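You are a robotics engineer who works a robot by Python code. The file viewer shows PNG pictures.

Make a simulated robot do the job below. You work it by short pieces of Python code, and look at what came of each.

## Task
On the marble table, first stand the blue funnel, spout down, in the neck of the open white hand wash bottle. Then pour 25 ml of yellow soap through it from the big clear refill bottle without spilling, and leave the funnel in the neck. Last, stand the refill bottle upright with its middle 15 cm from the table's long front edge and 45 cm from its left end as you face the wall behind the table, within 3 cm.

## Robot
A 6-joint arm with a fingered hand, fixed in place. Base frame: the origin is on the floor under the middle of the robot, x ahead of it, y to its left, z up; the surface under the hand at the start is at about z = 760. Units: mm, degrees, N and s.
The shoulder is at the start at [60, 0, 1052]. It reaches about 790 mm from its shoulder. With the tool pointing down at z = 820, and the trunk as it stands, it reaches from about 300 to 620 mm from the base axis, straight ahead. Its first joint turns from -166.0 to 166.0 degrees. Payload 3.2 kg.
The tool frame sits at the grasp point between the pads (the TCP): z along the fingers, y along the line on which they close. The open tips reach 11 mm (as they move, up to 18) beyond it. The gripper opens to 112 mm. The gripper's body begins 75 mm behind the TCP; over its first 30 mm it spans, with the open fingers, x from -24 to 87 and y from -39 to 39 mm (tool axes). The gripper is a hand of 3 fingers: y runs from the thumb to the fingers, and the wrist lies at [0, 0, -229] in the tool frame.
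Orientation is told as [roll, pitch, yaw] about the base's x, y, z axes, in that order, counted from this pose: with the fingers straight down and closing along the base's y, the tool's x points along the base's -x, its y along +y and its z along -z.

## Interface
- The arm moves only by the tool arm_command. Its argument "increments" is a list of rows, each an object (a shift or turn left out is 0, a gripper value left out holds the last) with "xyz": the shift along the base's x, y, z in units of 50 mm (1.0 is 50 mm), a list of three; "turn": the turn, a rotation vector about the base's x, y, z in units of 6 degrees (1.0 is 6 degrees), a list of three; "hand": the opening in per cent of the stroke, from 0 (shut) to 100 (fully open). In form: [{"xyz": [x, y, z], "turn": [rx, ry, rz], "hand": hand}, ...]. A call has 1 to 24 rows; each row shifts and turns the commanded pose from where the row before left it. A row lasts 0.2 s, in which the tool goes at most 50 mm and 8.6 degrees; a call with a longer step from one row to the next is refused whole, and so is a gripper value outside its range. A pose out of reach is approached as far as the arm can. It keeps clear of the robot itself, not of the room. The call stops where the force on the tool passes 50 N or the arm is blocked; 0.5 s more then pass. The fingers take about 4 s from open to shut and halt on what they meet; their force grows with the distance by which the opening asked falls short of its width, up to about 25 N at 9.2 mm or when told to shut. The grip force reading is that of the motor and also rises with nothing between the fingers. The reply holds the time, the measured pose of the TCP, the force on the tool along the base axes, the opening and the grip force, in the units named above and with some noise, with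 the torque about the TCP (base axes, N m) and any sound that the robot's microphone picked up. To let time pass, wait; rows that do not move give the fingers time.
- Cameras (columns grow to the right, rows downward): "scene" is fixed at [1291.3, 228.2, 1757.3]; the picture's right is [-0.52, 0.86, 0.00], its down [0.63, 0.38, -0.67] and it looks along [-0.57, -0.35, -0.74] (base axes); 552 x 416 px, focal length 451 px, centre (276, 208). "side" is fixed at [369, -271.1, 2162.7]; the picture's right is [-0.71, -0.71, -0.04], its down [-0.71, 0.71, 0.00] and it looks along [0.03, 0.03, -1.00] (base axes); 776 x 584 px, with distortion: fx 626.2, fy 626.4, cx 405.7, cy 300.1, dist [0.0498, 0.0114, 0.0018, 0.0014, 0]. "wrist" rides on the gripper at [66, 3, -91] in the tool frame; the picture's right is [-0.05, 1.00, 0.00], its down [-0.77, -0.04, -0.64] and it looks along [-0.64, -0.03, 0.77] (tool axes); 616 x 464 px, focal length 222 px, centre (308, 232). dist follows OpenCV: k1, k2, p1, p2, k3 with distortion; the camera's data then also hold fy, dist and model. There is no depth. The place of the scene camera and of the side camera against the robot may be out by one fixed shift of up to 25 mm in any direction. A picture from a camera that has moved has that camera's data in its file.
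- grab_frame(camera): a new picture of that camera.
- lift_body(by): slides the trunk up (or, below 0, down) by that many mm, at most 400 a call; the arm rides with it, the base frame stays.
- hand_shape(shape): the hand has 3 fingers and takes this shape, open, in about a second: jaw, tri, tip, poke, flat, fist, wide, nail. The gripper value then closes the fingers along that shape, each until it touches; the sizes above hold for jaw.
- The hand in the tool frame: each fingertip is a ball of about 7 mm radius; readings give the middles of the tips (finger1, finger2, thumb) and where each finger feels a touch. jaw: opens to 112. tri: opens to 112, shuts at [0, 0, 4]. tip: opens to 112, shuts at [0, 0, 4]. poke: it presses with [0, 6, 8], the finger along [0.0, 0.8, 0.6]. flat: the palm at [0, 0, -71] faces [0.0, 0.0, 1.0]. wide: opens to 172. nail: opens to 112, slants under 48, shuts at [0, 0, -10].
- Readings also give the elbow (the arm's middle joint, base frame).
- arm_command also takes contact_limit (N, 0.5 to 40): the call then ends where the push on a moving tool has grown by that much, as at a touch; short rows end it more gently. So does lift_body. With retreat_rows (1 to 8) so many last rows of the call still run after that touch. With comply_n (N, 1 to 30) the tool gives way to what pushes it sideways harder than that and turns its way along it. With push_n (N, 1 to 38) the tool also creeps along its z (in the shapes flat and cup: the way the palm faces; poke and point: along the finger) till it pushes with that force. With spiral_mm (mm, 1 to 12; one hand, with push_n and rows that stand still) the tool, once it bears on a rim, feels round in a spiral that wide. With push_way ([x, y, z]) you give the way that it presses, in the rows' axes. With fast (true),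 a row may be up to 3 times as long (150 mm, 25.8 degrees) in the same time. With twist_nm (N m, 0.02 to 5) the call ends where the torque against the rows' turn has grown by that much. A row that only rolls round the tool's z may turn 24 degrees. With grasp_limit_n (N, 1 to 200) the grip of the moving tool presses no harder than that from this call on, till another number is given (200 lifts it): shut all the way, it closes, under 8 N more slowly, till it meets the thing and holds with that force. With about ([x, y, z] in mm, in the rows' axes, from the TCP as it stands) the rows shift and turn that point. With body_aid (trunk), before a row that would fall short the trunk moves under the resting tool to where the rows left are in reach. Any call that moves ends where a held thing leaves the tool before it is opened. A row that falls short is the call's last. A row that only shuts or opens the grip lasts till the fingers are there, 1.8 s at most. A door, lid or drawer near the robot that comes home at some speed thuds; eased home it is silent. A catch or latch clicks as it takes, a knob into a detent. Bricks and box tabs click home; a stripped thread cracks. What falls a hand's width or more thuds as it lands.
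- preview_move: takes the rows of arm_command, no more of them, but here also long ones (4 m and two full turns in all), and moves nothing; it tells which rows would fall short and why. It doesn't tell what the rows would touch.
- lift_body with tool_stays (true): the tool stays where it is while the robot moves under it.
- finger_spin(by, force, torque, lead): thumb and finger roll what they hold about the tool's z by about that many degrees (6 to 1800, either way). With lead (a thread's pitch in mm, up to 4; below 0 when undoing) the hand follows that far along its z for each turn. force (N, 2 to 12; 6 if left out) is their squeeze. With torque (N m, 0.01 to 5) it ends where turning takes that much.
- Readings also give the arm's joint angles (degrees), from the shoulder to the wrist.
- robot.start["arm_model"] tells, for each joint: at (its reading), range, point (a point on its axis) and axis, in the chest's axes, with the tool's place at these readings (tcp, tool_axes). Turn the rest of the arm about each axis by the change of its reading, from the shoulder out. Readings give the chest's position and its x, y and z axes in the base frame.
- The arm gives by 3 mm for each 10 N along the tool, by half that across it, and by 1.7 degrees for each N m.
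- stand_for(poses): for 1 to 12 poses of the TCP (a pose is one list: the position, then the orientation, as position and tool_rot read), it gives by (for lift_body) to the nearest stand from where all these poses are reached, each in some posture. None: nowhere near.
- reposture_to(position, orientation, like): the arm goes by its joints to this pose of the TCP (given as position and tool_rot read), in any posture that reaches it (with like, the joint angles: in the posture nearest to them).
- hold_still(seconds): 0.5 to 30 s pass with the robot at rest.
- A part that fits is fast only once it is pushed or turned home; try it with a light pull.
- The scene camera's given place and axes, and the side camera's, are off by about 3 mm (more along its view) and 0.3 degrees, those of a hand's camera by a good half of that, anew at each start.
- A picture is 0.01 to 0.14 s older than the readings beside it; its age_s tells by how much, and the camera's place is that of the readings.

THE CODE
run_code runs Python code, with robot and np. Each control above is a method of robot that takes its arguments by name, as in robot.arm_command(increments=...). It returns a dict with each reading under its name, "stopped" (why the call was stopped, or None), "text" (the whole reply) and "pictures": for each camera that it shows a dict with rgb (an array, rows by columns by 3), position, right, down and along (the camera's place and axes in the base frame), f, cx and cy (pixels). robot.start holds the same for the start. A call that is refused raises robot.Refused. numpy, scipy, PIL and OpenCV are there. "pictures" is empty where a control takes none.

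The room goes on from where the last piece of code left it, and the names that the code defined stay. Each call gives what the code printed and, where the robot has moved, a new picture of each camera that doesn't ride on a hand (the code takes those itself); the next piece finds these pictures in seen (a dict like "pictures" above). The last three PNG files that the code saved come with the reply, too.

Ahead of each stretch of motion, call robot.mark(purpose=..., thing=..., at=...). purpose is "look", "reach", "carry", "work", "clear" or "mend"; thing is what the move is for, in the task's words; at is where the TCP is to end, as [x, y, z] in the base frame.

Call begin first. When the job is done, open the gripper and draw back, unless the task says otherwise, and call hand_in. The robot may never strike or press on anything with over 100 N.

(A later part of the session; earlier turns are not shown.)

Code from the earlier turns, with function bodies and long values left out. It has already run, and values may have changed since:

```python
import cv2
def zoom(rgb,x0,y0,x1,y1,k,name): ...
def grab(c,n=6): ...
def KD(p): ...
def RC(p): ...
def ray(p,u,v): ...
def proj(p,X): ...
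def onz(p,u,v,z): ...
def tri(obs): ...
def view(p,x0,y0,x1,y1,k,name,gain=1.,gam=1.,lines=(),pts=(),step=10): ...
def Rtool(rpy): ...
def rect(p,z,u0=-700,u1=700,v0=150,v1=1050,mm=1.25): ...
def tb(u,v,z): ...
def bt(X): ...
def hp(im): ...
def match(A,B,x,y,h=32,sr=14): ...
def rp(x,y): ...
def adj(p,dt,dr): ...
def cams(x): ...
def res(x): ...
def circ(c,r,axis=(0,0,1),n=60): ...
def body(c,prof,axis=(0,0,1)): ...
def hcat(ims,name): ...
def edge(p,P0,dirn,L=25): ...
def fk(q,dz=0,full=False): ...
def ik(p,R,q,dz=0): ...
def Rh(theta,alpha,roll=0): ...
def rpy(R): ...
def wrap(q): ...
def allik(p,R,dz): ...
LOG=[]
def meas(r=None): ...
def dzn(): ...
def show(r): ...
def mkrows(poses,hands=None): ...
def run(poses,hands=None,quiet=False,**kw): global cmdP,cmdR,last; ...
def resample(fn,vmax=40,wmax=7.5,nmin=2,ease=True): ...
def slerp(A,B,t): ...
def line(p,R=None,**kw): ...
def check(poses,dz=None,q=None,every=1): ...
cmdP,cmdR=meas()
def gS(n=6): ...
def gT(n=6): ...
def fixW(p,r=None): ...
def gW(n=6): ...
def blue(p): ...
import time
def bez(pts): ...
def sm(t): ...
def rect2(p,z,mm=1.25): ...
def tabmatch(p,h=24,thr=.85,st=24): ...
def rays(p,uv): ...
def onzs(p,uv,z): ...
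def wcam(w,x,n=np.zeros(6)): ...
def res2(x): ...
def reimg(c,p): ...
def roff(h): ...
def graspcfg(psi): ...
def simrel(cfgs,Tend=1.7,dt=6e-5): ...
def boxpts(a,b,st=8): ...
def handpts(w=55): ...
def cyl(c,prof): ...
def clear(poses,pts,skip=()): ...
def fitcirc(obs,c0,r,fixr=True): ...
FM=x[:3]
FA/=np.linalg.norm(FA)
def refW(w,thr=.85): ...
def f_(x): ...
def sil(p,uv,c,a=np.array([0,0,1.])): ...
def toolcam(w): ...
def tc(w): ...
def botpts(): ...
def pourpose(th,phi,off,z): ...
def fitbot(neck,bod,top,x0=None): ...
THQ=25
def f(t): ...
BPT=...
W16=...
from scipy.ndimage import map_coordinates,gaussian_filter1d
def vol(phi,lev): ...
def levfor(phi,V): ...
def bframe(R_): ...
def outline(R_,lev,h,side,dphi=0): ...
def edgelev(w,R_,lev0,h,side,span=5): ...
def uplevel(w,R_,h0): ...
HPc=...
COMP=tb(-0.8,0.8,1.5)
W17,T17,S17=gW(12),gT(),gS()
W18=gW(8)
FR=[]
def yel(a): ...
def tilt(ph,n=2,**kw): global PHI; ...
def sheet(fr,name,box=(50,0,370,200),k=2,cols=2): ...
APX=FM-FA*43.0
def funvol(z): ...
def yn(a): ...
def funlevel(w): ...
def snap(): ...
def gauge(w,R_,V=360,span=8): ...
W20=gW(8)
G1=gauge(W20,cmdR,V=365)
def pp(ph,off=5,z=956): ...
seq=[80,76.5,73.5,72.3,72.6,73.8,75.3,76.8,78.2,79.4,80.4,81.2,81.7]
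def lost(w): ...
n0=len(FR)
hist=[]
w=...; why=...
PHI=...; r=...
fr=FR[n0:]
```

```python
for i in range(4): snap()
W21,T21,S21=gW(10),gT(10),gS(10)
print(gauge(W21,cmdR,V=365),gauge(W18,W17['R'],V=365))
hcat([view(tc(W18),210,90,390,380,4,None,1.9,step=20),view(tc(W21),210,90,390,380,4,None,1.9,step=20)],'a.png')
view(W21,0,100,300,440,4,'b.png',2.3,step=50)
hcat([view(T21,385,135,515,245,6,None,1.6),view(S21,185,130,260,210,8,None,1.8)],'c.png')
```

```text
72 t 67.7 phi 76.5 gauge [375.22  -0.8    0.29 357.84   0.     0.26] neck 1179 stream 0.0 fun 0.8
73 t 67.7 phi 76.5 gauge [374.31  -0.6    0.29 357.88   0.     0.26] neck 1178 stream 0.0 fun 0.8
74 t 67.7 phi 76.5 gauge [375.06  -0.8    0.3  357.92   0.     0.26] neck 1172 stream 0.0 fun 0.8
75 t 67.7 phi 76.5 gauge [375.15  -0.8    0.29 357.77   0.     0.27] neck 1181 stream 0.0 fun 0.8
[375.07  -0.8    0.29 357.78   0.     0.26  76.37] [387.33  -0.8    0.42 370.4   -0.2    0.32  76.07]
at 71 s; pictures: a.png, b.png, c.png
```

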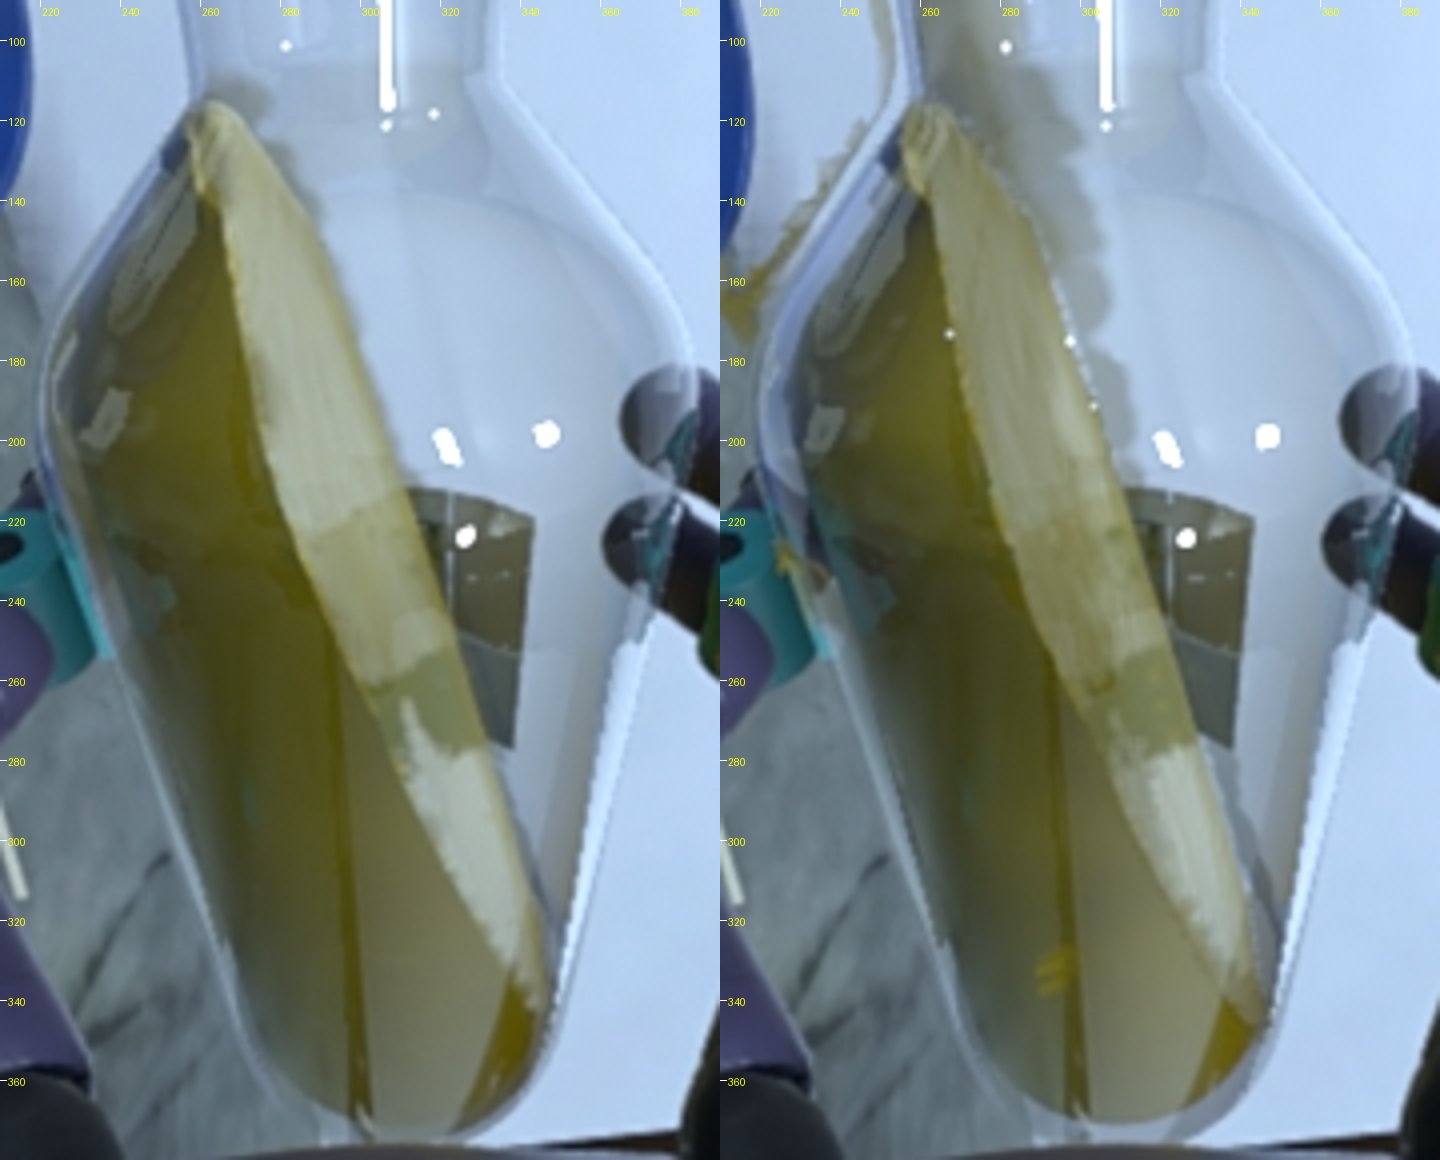

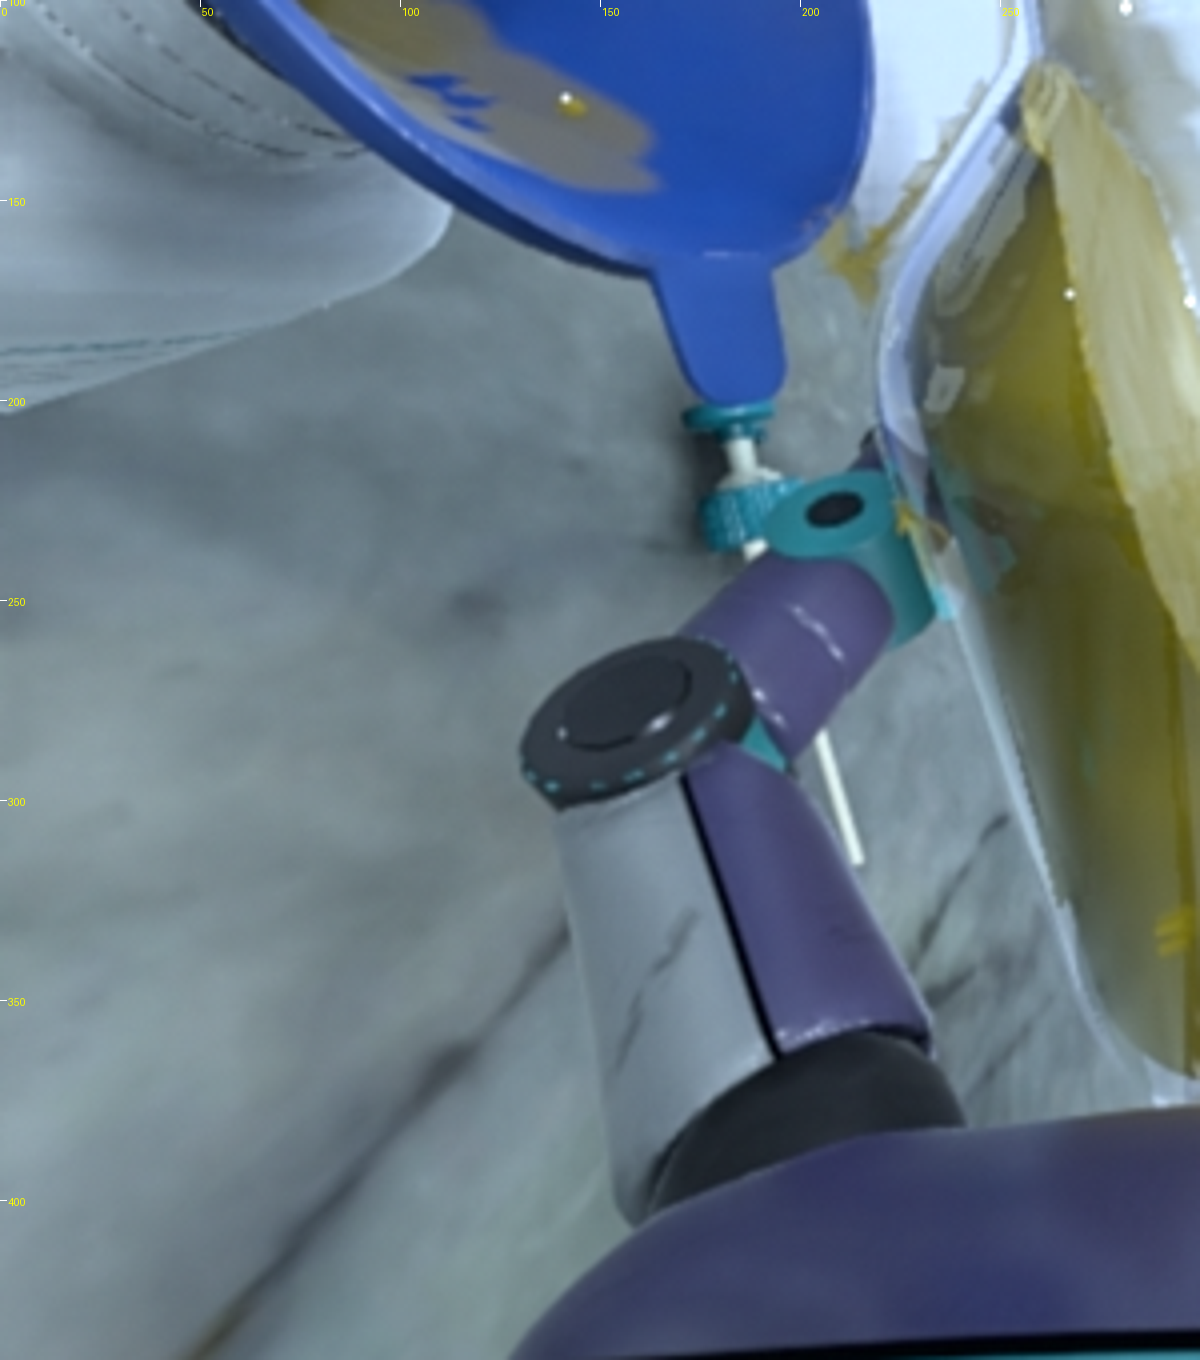

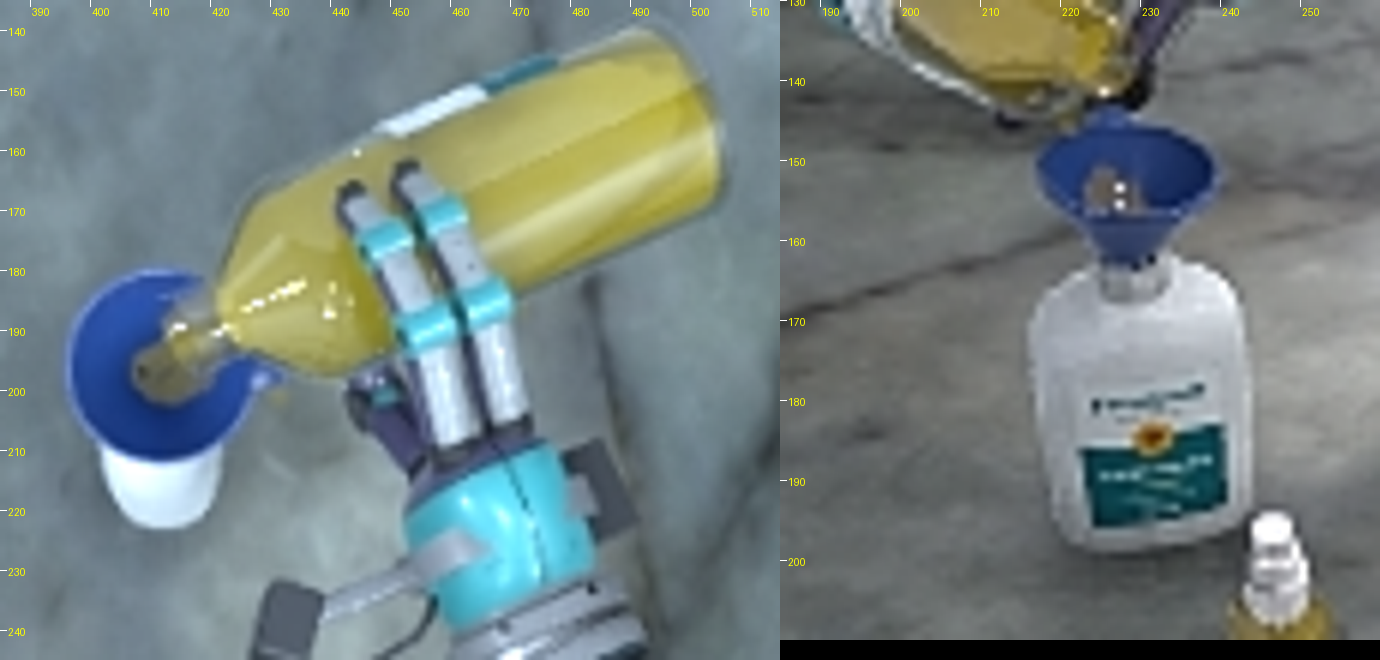

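```python
def lost(w):
    g=w['g'];a=366.6-(g[0]+g[3])/2;b=367.8-(g[0]+1.5*(g[6]+g[1]-81.3));return max(a,(a+b)/2) if abs(a-b)<4 else max(a,b)
n0=len(FR)
seq=[77.3,78.6,80,81.3,82.4,83.2,83.6]
r=run([pp(a) for a in seq],quiet=True);PHI=seq[-1]
why='timeout';hist=[]
for i in range(20):
    w=snap();hist.append(lost(w))
    rate=max(0,hist[-1]-(hist[-3] if len(hist)>2 else 0))
    if w['fun']>13: why='funnel';break
    if hist[-1]+0.7*rate>=14: why='amount';break
    if w['g'][1]<-3 and w['g'][4]<-3:
        if PHI>84.5: why='still';break
        hist[-1]=0;tilt(PHI+.5,1);continue
    if i%2==1: tilt(min(85,PHI+(.35 if rate<2.2 else .1)),1)
print(why,np.array(hist))
if why!='still':
    r=run([pp(a) for a in (81,80,80)],quiet=True);PHI=80
    for i in range(5): w=snap();print(lost(w))
fr=FR[n0:];sheet([fr[int(k)] for k in np.linspace(0,len(fr)-1,min(12,len(fr)))],'a.png',box=(30,0,330,180),cols=3)
view(FR[-1],0,0,460,400,3,'b.png',1.7,step=50)
```

```text
76 t 72.3 phi 83.6 gauge [363.54  -0.4    0.37 359.67  -0.4    0.2 ] neck 1459 stream 19.3 fun 1.0
77 t 72.3 phi 83.6 gauge [362.48  -0.4    0.36 358.48  -0.6    0.21] neck 1483 stream 17.0 fun 1.1
78 t 74.1 phi 83.7 gauge [360.12   0.     0.38 354.11  -0.2    0.19] neck 1511 stream 16.6 fun 2.5
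79 t 74.1 phi 83.7 gauge [358.85  -0.2    0.39 352.82  -0.2    0.21] neck 1488 stream 19.9 fun 2.9
amount [ 4.99  6.12  9.48 10.77]
80 t 76.4 phi 80 gauge [361.07  -0.6    0.28 349.13  -0.4    0.25] neck 1468 stream 0.0 fun 5.2
11.499443948104613
81 t 76.4 phi 80 gauge [362.17  -0.8    0.3  349.94  -0.4    0.24] neck 1386 stream 0.0 fun 4.9
10.547738315624997
82 t 76.4 phi 80 gauge [361.19  -0.6    0.3  349.47  -0.4    0.24] neck 1409 stream 0.0 fun 5.2
11.271351630870129
83 t 76.4 phi 80 gauge [361.47  -0.6    0.3  350.53  -0.4    0.25] neck 1447 stream 0.0 fun 3.5
10.595746232244267
84 t 76.4 phi 80 gauge [361.78  -0.6    0.29 353.2   -0.4    0.22] neck 1433 stream 0.0 fun 5.2
9.107131258573418
at 79 s; pictures: scene, side, a.png, b.png
```

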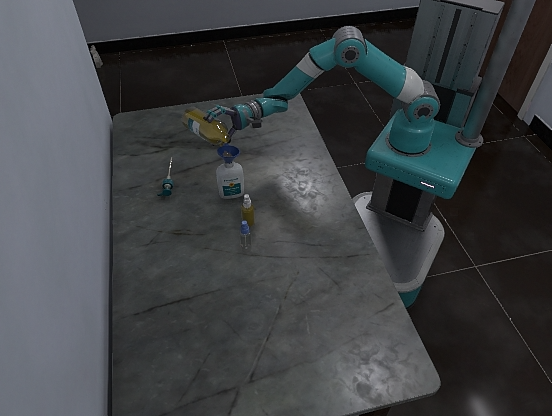

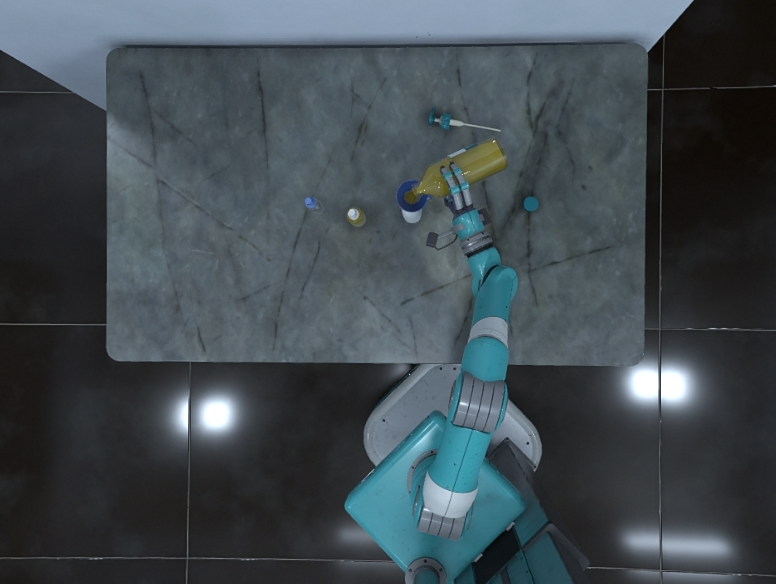

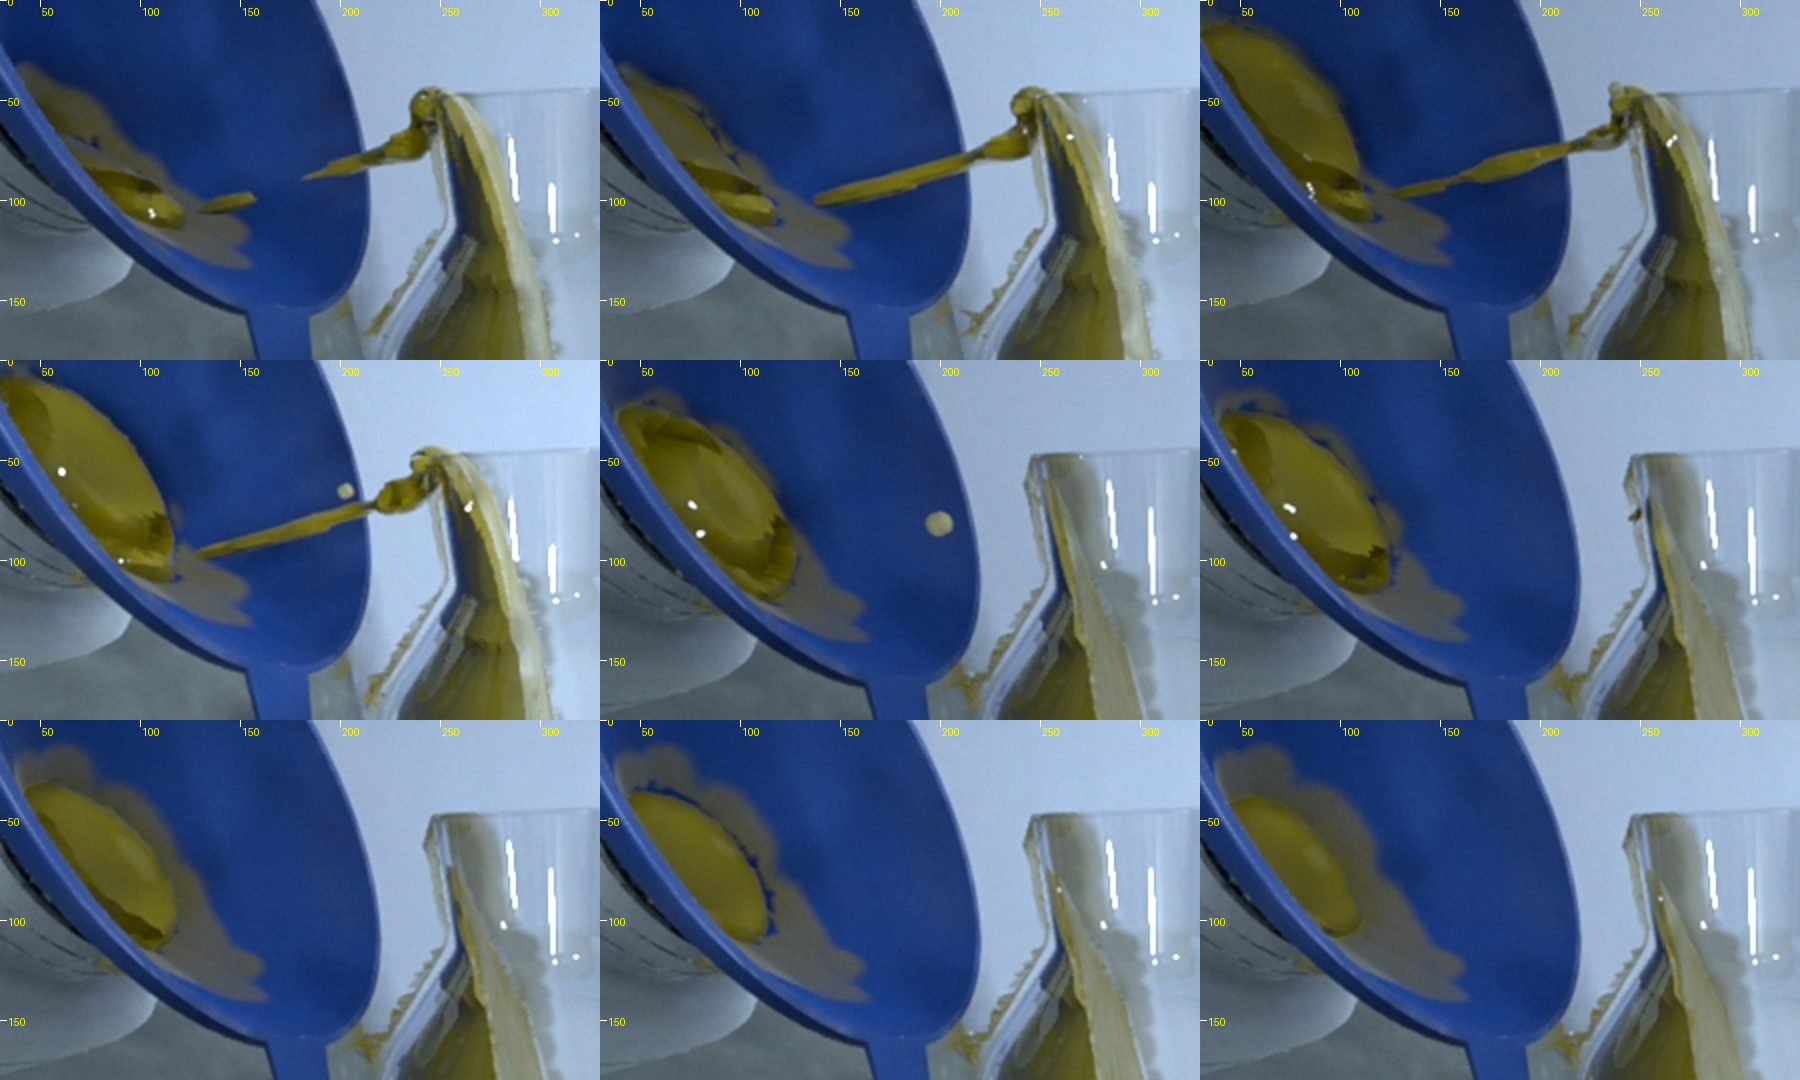

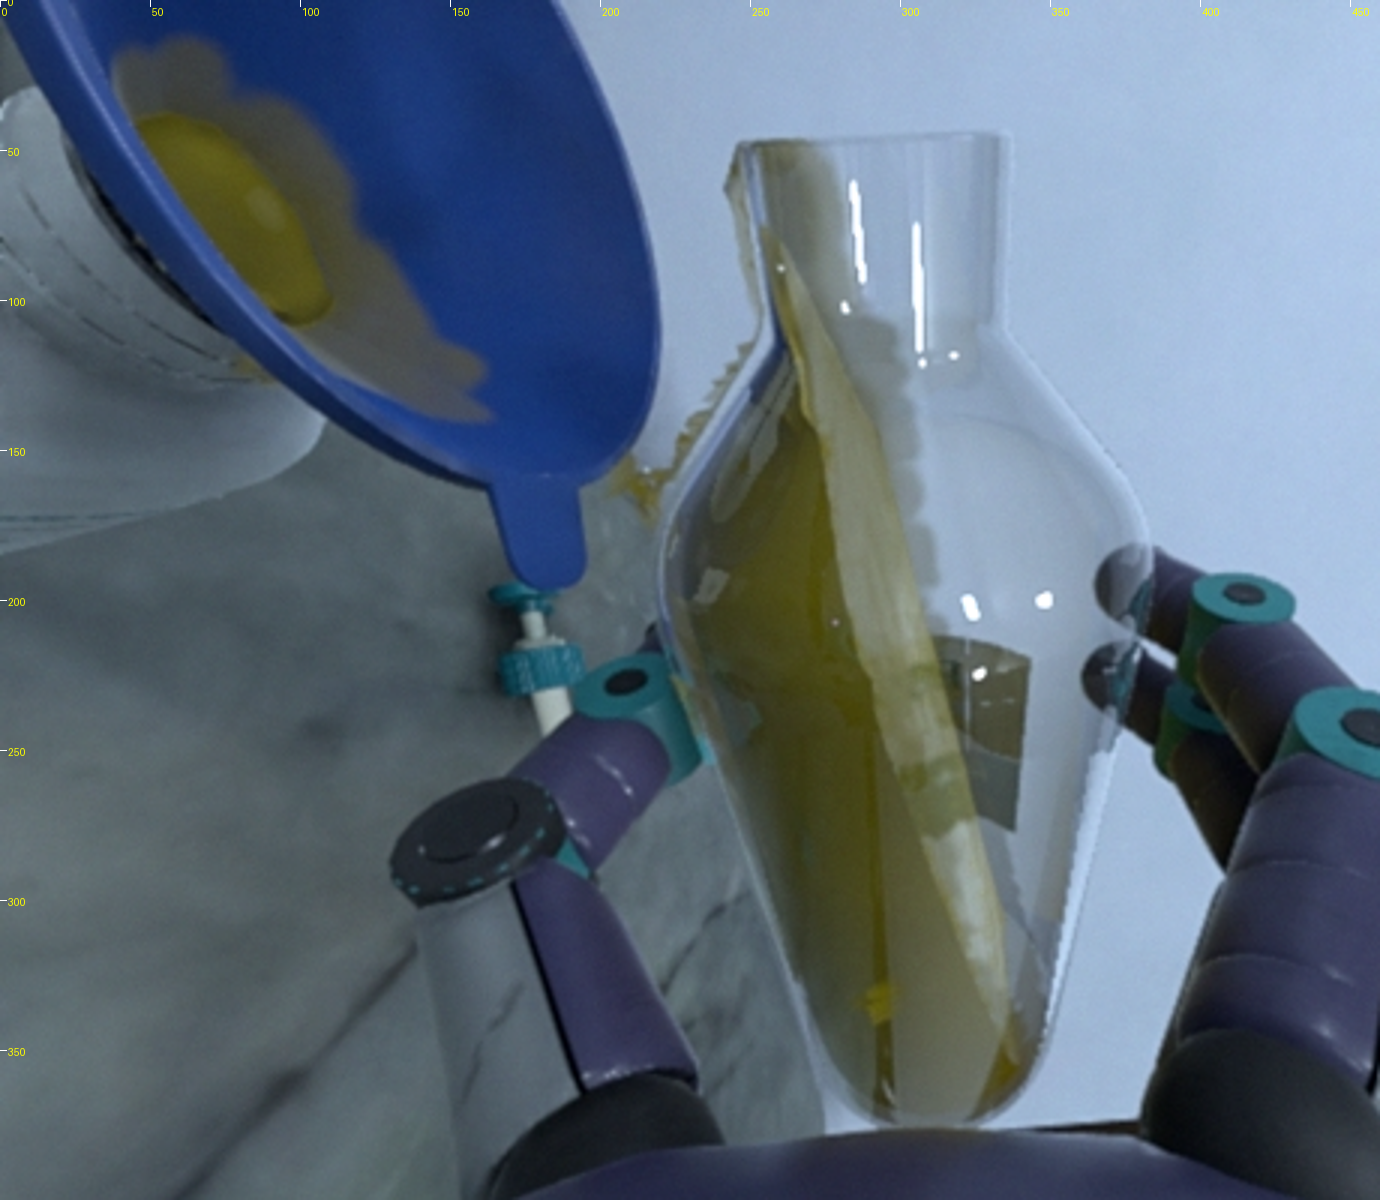

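```python
print(gauge(gW(8),cmdR,V=355))
seq=[79,77,74.5,72,70,68.6,68]
r=run([pp(a) for a in seq]);PHI=68
for i in range(6):
    w=gW(1);print(gauge(w,cmdR,V=355));time.sleep(.2)
W22=gW(10);print(gauge(W22,cmdR,V=355),gauge(W16,cmdR,V=355))
hcat([view(tc(W16),210,90,390,380,4,None,1.9,step=20),view(tc(W22),210,90,390,380,4,None,1.9,step=20)],'a.png')
view(W22,0,0,460,400,3,'b.png',1.7,step=50)
```

```text
[361.62  -0.6    0.29 353.15  -0.4    0.22  79.87]
t 80.6 stop None uvz [-41.58 676.28 962.4 ] err [ 0.47 -0.89 -0.96] rerr [ 0.2 -0.   0. ] F [-0.6, -0.4, -4.2] T [0.16, -0.06, -0.02] open 59.7 grip 17.8 q [57.8, 46.0, 0.0, 91.3, -28.2, -67.5, 70.0]
[348.77  -0.8    0.35 356.21  -1.     0.34  67.87]
[349.01  -0.8    0.35 356.15  -1.     0.34  67.87]
[348.91  -0.8    0.36 356.19  -1.     0.34  67.87]
[348.96  -0.8    0.36 356.04  -1.     0.34  67.87]
[348.95  -0.8    0.35 356.11  -1.     0.35  67.87]
[348.89  -0.8    0.36 356.03  -1.     0.34  67.87]
[348.93  -0.8    0.35 356.1   -1.     0.34  67.87] [368.57  -0.2    0.47 376.3   -0.8    0.38  67.87]
at 83 s; pictures: scene, side, a.png, b.png
```

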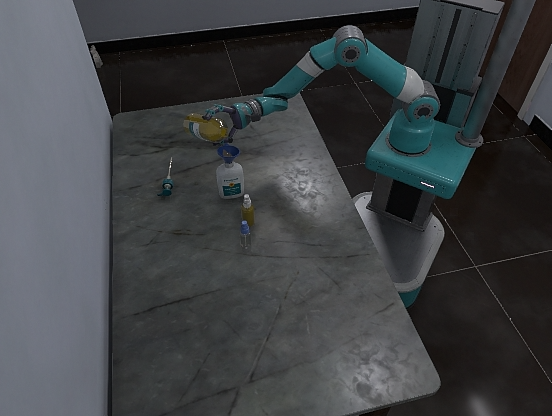

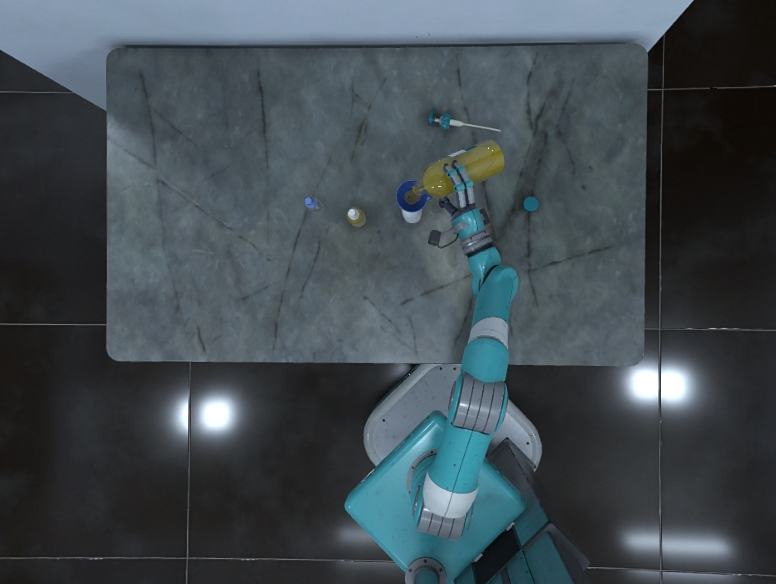

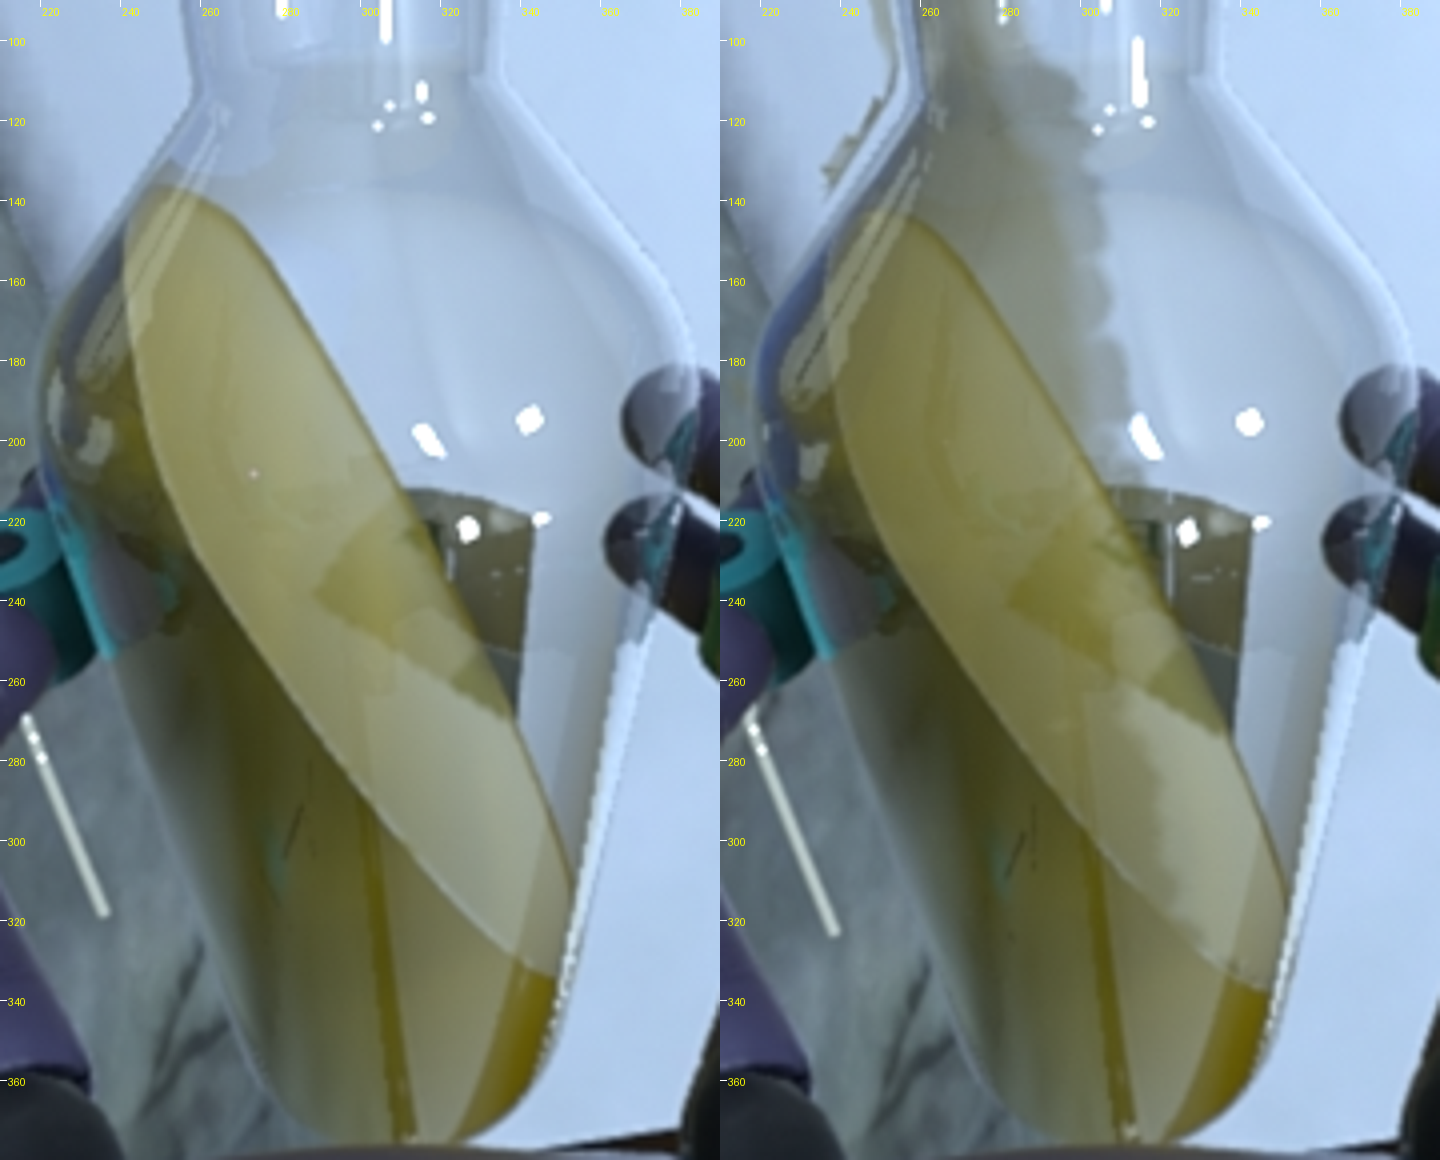

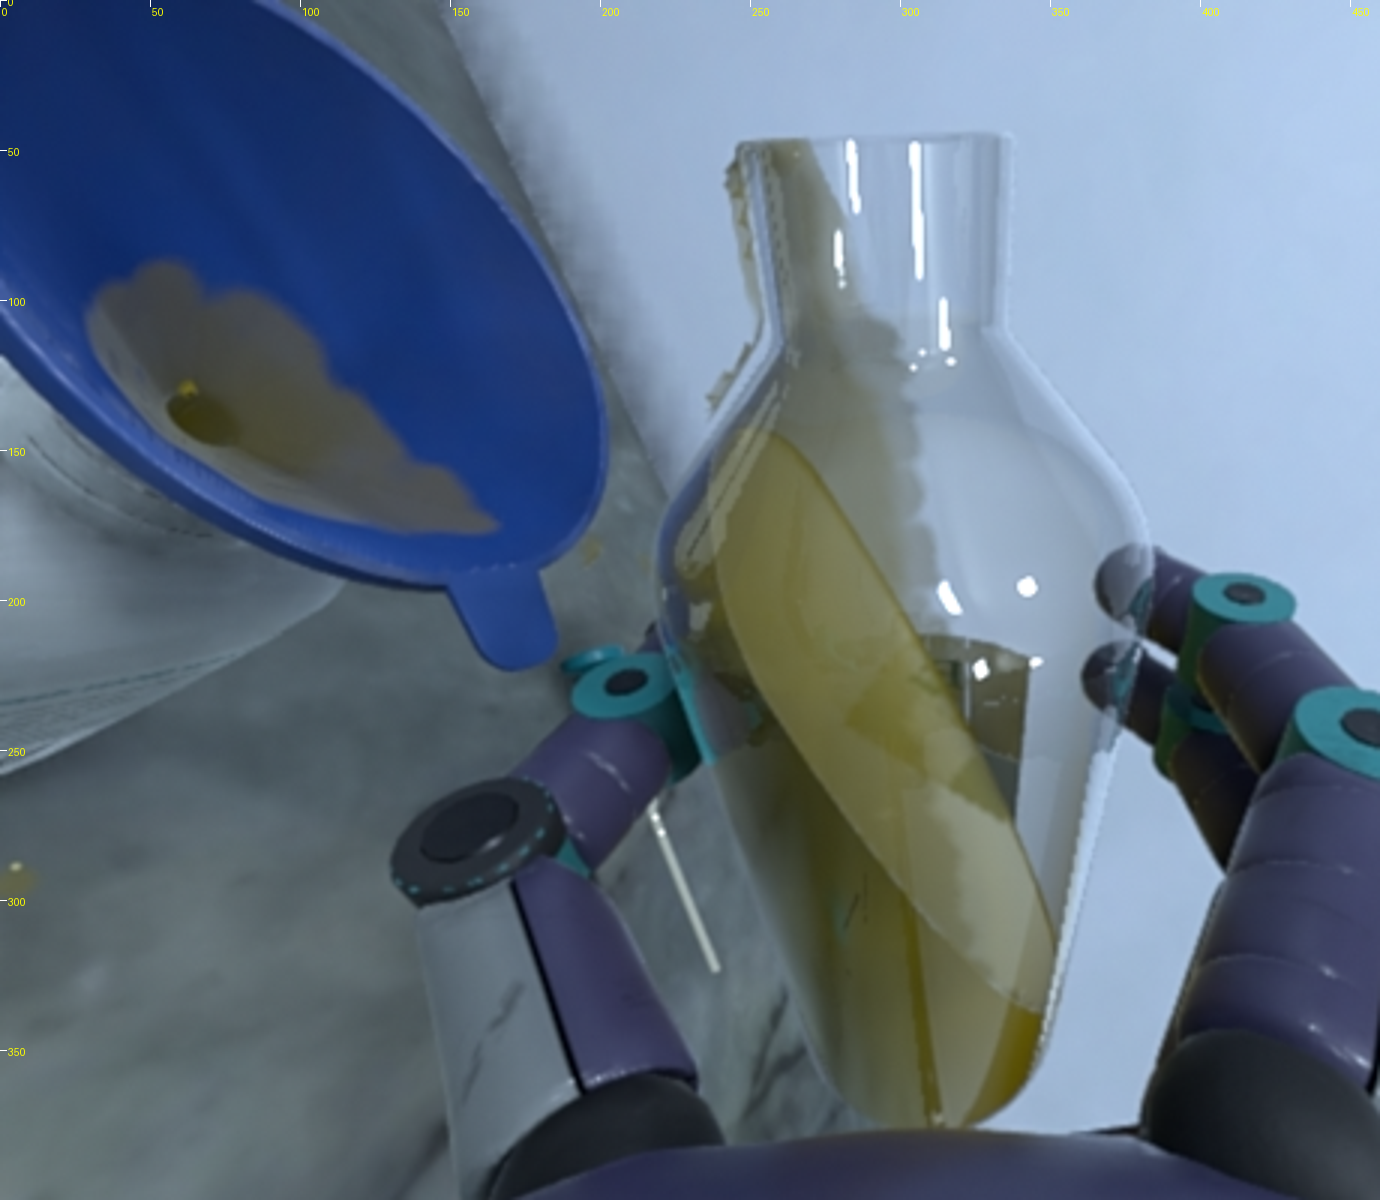

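```python
def shift(wa,wb,box,axis=0):
    x0,y0,x1,y1=box;A=np.log(wa['rgb'][...,2]+10.);Bb=np.log(wb['rgb'][...,2]+10.)
    A=gaussian_filter1d(A,.8,axis=1-axis,order=1);Bb=gaussian_filter1d(Bb,.8,axis=1-axis,order=1)
    Y,X=np.mgrid[y0:y1,x0:x1];ss=np.arange(-2.5,2.5,.05)
    c=[np.corrcoef(A[y0:y1,x0:x1].ravel(),map_coordinates(Bb[y0-8:y1+8,x0-8:x1+8],[Y-y0+8+s_*axis,X-x0+8+s_*(1-axis)],order=3).ravel())[0,1] for s_ in ss]
    return round(ss[int(np.argmax(c))],2),round(max(c),2)
BX={'neckR':(330,55,341,100),'shoulderR':(345,122,372,150),'labelR':(338,226,348,250),'sideR':(352,270,372,310),'sideL':(238,262,262,305),'sideL2':(258,315,280,355),'fingerjoint':(440,235,490,255),'thumb':(125,265,190,300)}
for k,b in BX.items(): print(k,shift(W16,W22,b))
print('top',shift(W16,W22,(290,38,330,52),1),'labeltop',shift(W16,W22,(324,208,340,219),1))
```

```text
neckR (np.float64(-0.15), np.float64(0.97))
shoulderR (np.float64(-0.45), np.float64(0.96))
labelR (np.float64(-0.4), np.float64(0.98))
sideR (np.float64(-0.65), np.float64(0.96))
sideL (np.float64(-0.1), np.float64(0.84))
sideL2 (np.float64(1.35), np.float64(0.73))
fingerjoint (np.float64(-0.0), np.float64(1.0))
thumb (np.float64(-0.75), np.float64(0.94))
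top (np.float64(0.8), np.float64(0.87)) labeltop (np.float64(-0.1), np.float64(0.97))
at 83 s; pictures: none, as the robot has not moved
```

```python
def pool(w):
    y=yn(w['rgb'][:220,:230]);m=np.zeros(y.shape,np.uint8);cv2.fillPoly(m,[proj(w,circ(FM,30,FA)).round().astype(np.int32)],1)
    b=cv2.morphologyEx(((y>.42)&(m>0)).astype(np.uint8),cv2.MORPH_CLOSE,np.ones((5,5),np.uint8));b=cv2.morphologyEx(b,cv2.MORPH_OPEN,cv2.getStructuringElement(cv2.MORPH_ELLIPSE,(17,17)));A=b.sum()
    G=circ(FM,30.3,FA)-APX;ds=np.arange(6,36,3.);As=[]
    for d in ds:
        k=np.zeros(y.shape,np.uint8);cv2.fillPoly(k,[proj(w,APX+G*(d/G[:,2])[:,None]).round().astype(np.int32)],1);As.append((k&m).sum())
    return funvol(APX[2]+np.interp(A,As,ds)),int(A)
for i in list(range(22,25))+[37,40,44]+list(range(76,85)): print(i,FR[i]['t'],round(FR[i]['wall']-FR[76]['wall'],2),np.round(pool(FR[i]),1))
```

```text
22 47.7 -209.9 [0.1 0. ]
23 47.7 -206.08 [0.1 0. ]
24 47.7 -202.59 [0.1 0. ]
37 53.5 -127.58 [0.1 0. ]
40 55.6 -116.95 [0.1 0. ]
44 60.1 -100.06 [0.1 0. ]
76 72.3 0.0 [  0.1 488. ]
77 72.3 3.45 [  0.1 399. ]
78 74.1 9.87 [   1.4 3248. ]
79 74.1 13.34 [   1.8 3758. ]
80 76.4 22.21 [   2.2 3970. ]
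81 76.4 24.77 [   1.9 3511. ]
82 76.4 27.97 [   1.3 2782. ]
83 76.4 30.58 [   0.9 2152. ]
84 76.4 32.68 [   0.7 1890. ]
at 83 s; pictures: none, as the robot has not moved
```

```python
n0=len(FR)
r=run([pp(a) for a in (68.8,70.4,72.2,74,75.8,77.4,78.8,80,80.8,81.2)],quiet=True);PHI=81.2
w=snap();gb=w['g'].copy()
def lost(w):
    g=w['g'];return (gb[0]+gb[3]-g[0]-g[3])/2
r=run([pp(a) for a in (82.2,83.2,83.9,84.1)],quiet=True);PHI=84.1
why='time';hist=[]
for i in range(7):
    w=snap();pv_=pool(w)[0];hist.append((lost(w),pv_))
    if w['g'][1]<-2.2 and w['g'][4]<-2.2: why='still';break
    if pv_>=1.35: why='pool';break
    if lost(w)>=7.3 and i>=1: why='amount';break
    if i%2==1: tilt(PHI+(.1 if w['stream']>10 else .4),1)
print(why,np.array(hist))
if why!='still':
    r=run([pp(a) for a in (81.5,80.5,80.5)],quiet=True);PHI=80.5
    for i in range(2): w=snap();print(lost(w),pool(w))
    r=run([pp(a) for a in (79,77,74.5,72,70,68.6,68)]);PHI=68
    time.sleep(2.5)
    W23=gW(10);print(gauge(W23,cmdR,V=350),gauge(W16,cmdR,V=355))
    for k,b in BX.items(): print(k,shift(W16,W23,b))
    view(W23,0,0,460,400,3,'b.png',1.7,step=50)
fr=FR[n0:];sheet(fr[:12],'a.png',box=(30,0,330,180),cols=3)
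```

```text
85 t 85.6 phi 81.2 gauge [358.84  -0.2    0.3  350.85  -0.2    0.24] neck 1436 stream 0.0 fun 4.6
86 t 87.7 phi 84.1 gauge [353.83  -0.4    0.35 350.88  -0.6    0.18] neck 1486 stream 17.9 fun 4.6
87 t 87.7 phi 84.1 gauge [351.65  -0.2    0.36 348.37  -0.4    0.17] neck 1468 stream 17.6 fun 4.3
88 t 89.3 phi 84.2 gauge [348.99  -0.4    0.38 344.57  -0.6    0.2 ] neck 1577 stream 14.7 fun 4.7
pool [[2.49 0.12]
 [4.83 0.59]
 [8.06 1.88]]
89 t 90.8 phi 80.5 gauge [355.07  -0.4    0.31 343.4   -0.4    0.24] neck 1456 stream 0.0 fun 4.9
5.6081814020406 (np.float64(2.076366275189064), 3965)
90 t 90.8 phi 80.5 gauge [354.86  -0.4    0.32 344.21  -0.4    0.24] neck 1464 stream 0.0 fun 4.8
5.309787126123041 (np.float64(1.8177546070139659), 3608)
t 93.9 stop None uvz [-41.79 676.49 961.4 ] err [ 0.26 -0.67 -1.96] rerr [ 0.13 -0.19  0.  ] F [0.0, 0.2, -4.5] T [0.19, -0.03, -0.03] open 59.7 grip 17.9 q [57.9, 46.1, 0.0, 91.5, -28.0, -67.7, 69.9]
[339.95  -0.8    0.36 346.96  -1.     0.34  67.87] [368.57  -0.2    0.47 376.3   -0.8    0.38  67.87]
neckR (np.float64(-0.15), np.float64(0.97))
shoulderR (np.float64(-0.45), np.float64(0.96))
labelR (np.float64(-0.35), np.float64(0.98))
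sideR (np.float64(-0.55), np.float64(0.95))
sideL (np.float64(-0.15), np.float64(0.87))
sideL2 (np.float64(1.4), np.float64(0.74))
fingerjoint (np.float64(-0.0), np.float64(1.0))
thumb (np.float64(-0.75), np.float64(0.94))
at 97 s; pictures: scene, side, b.png, a.png
```

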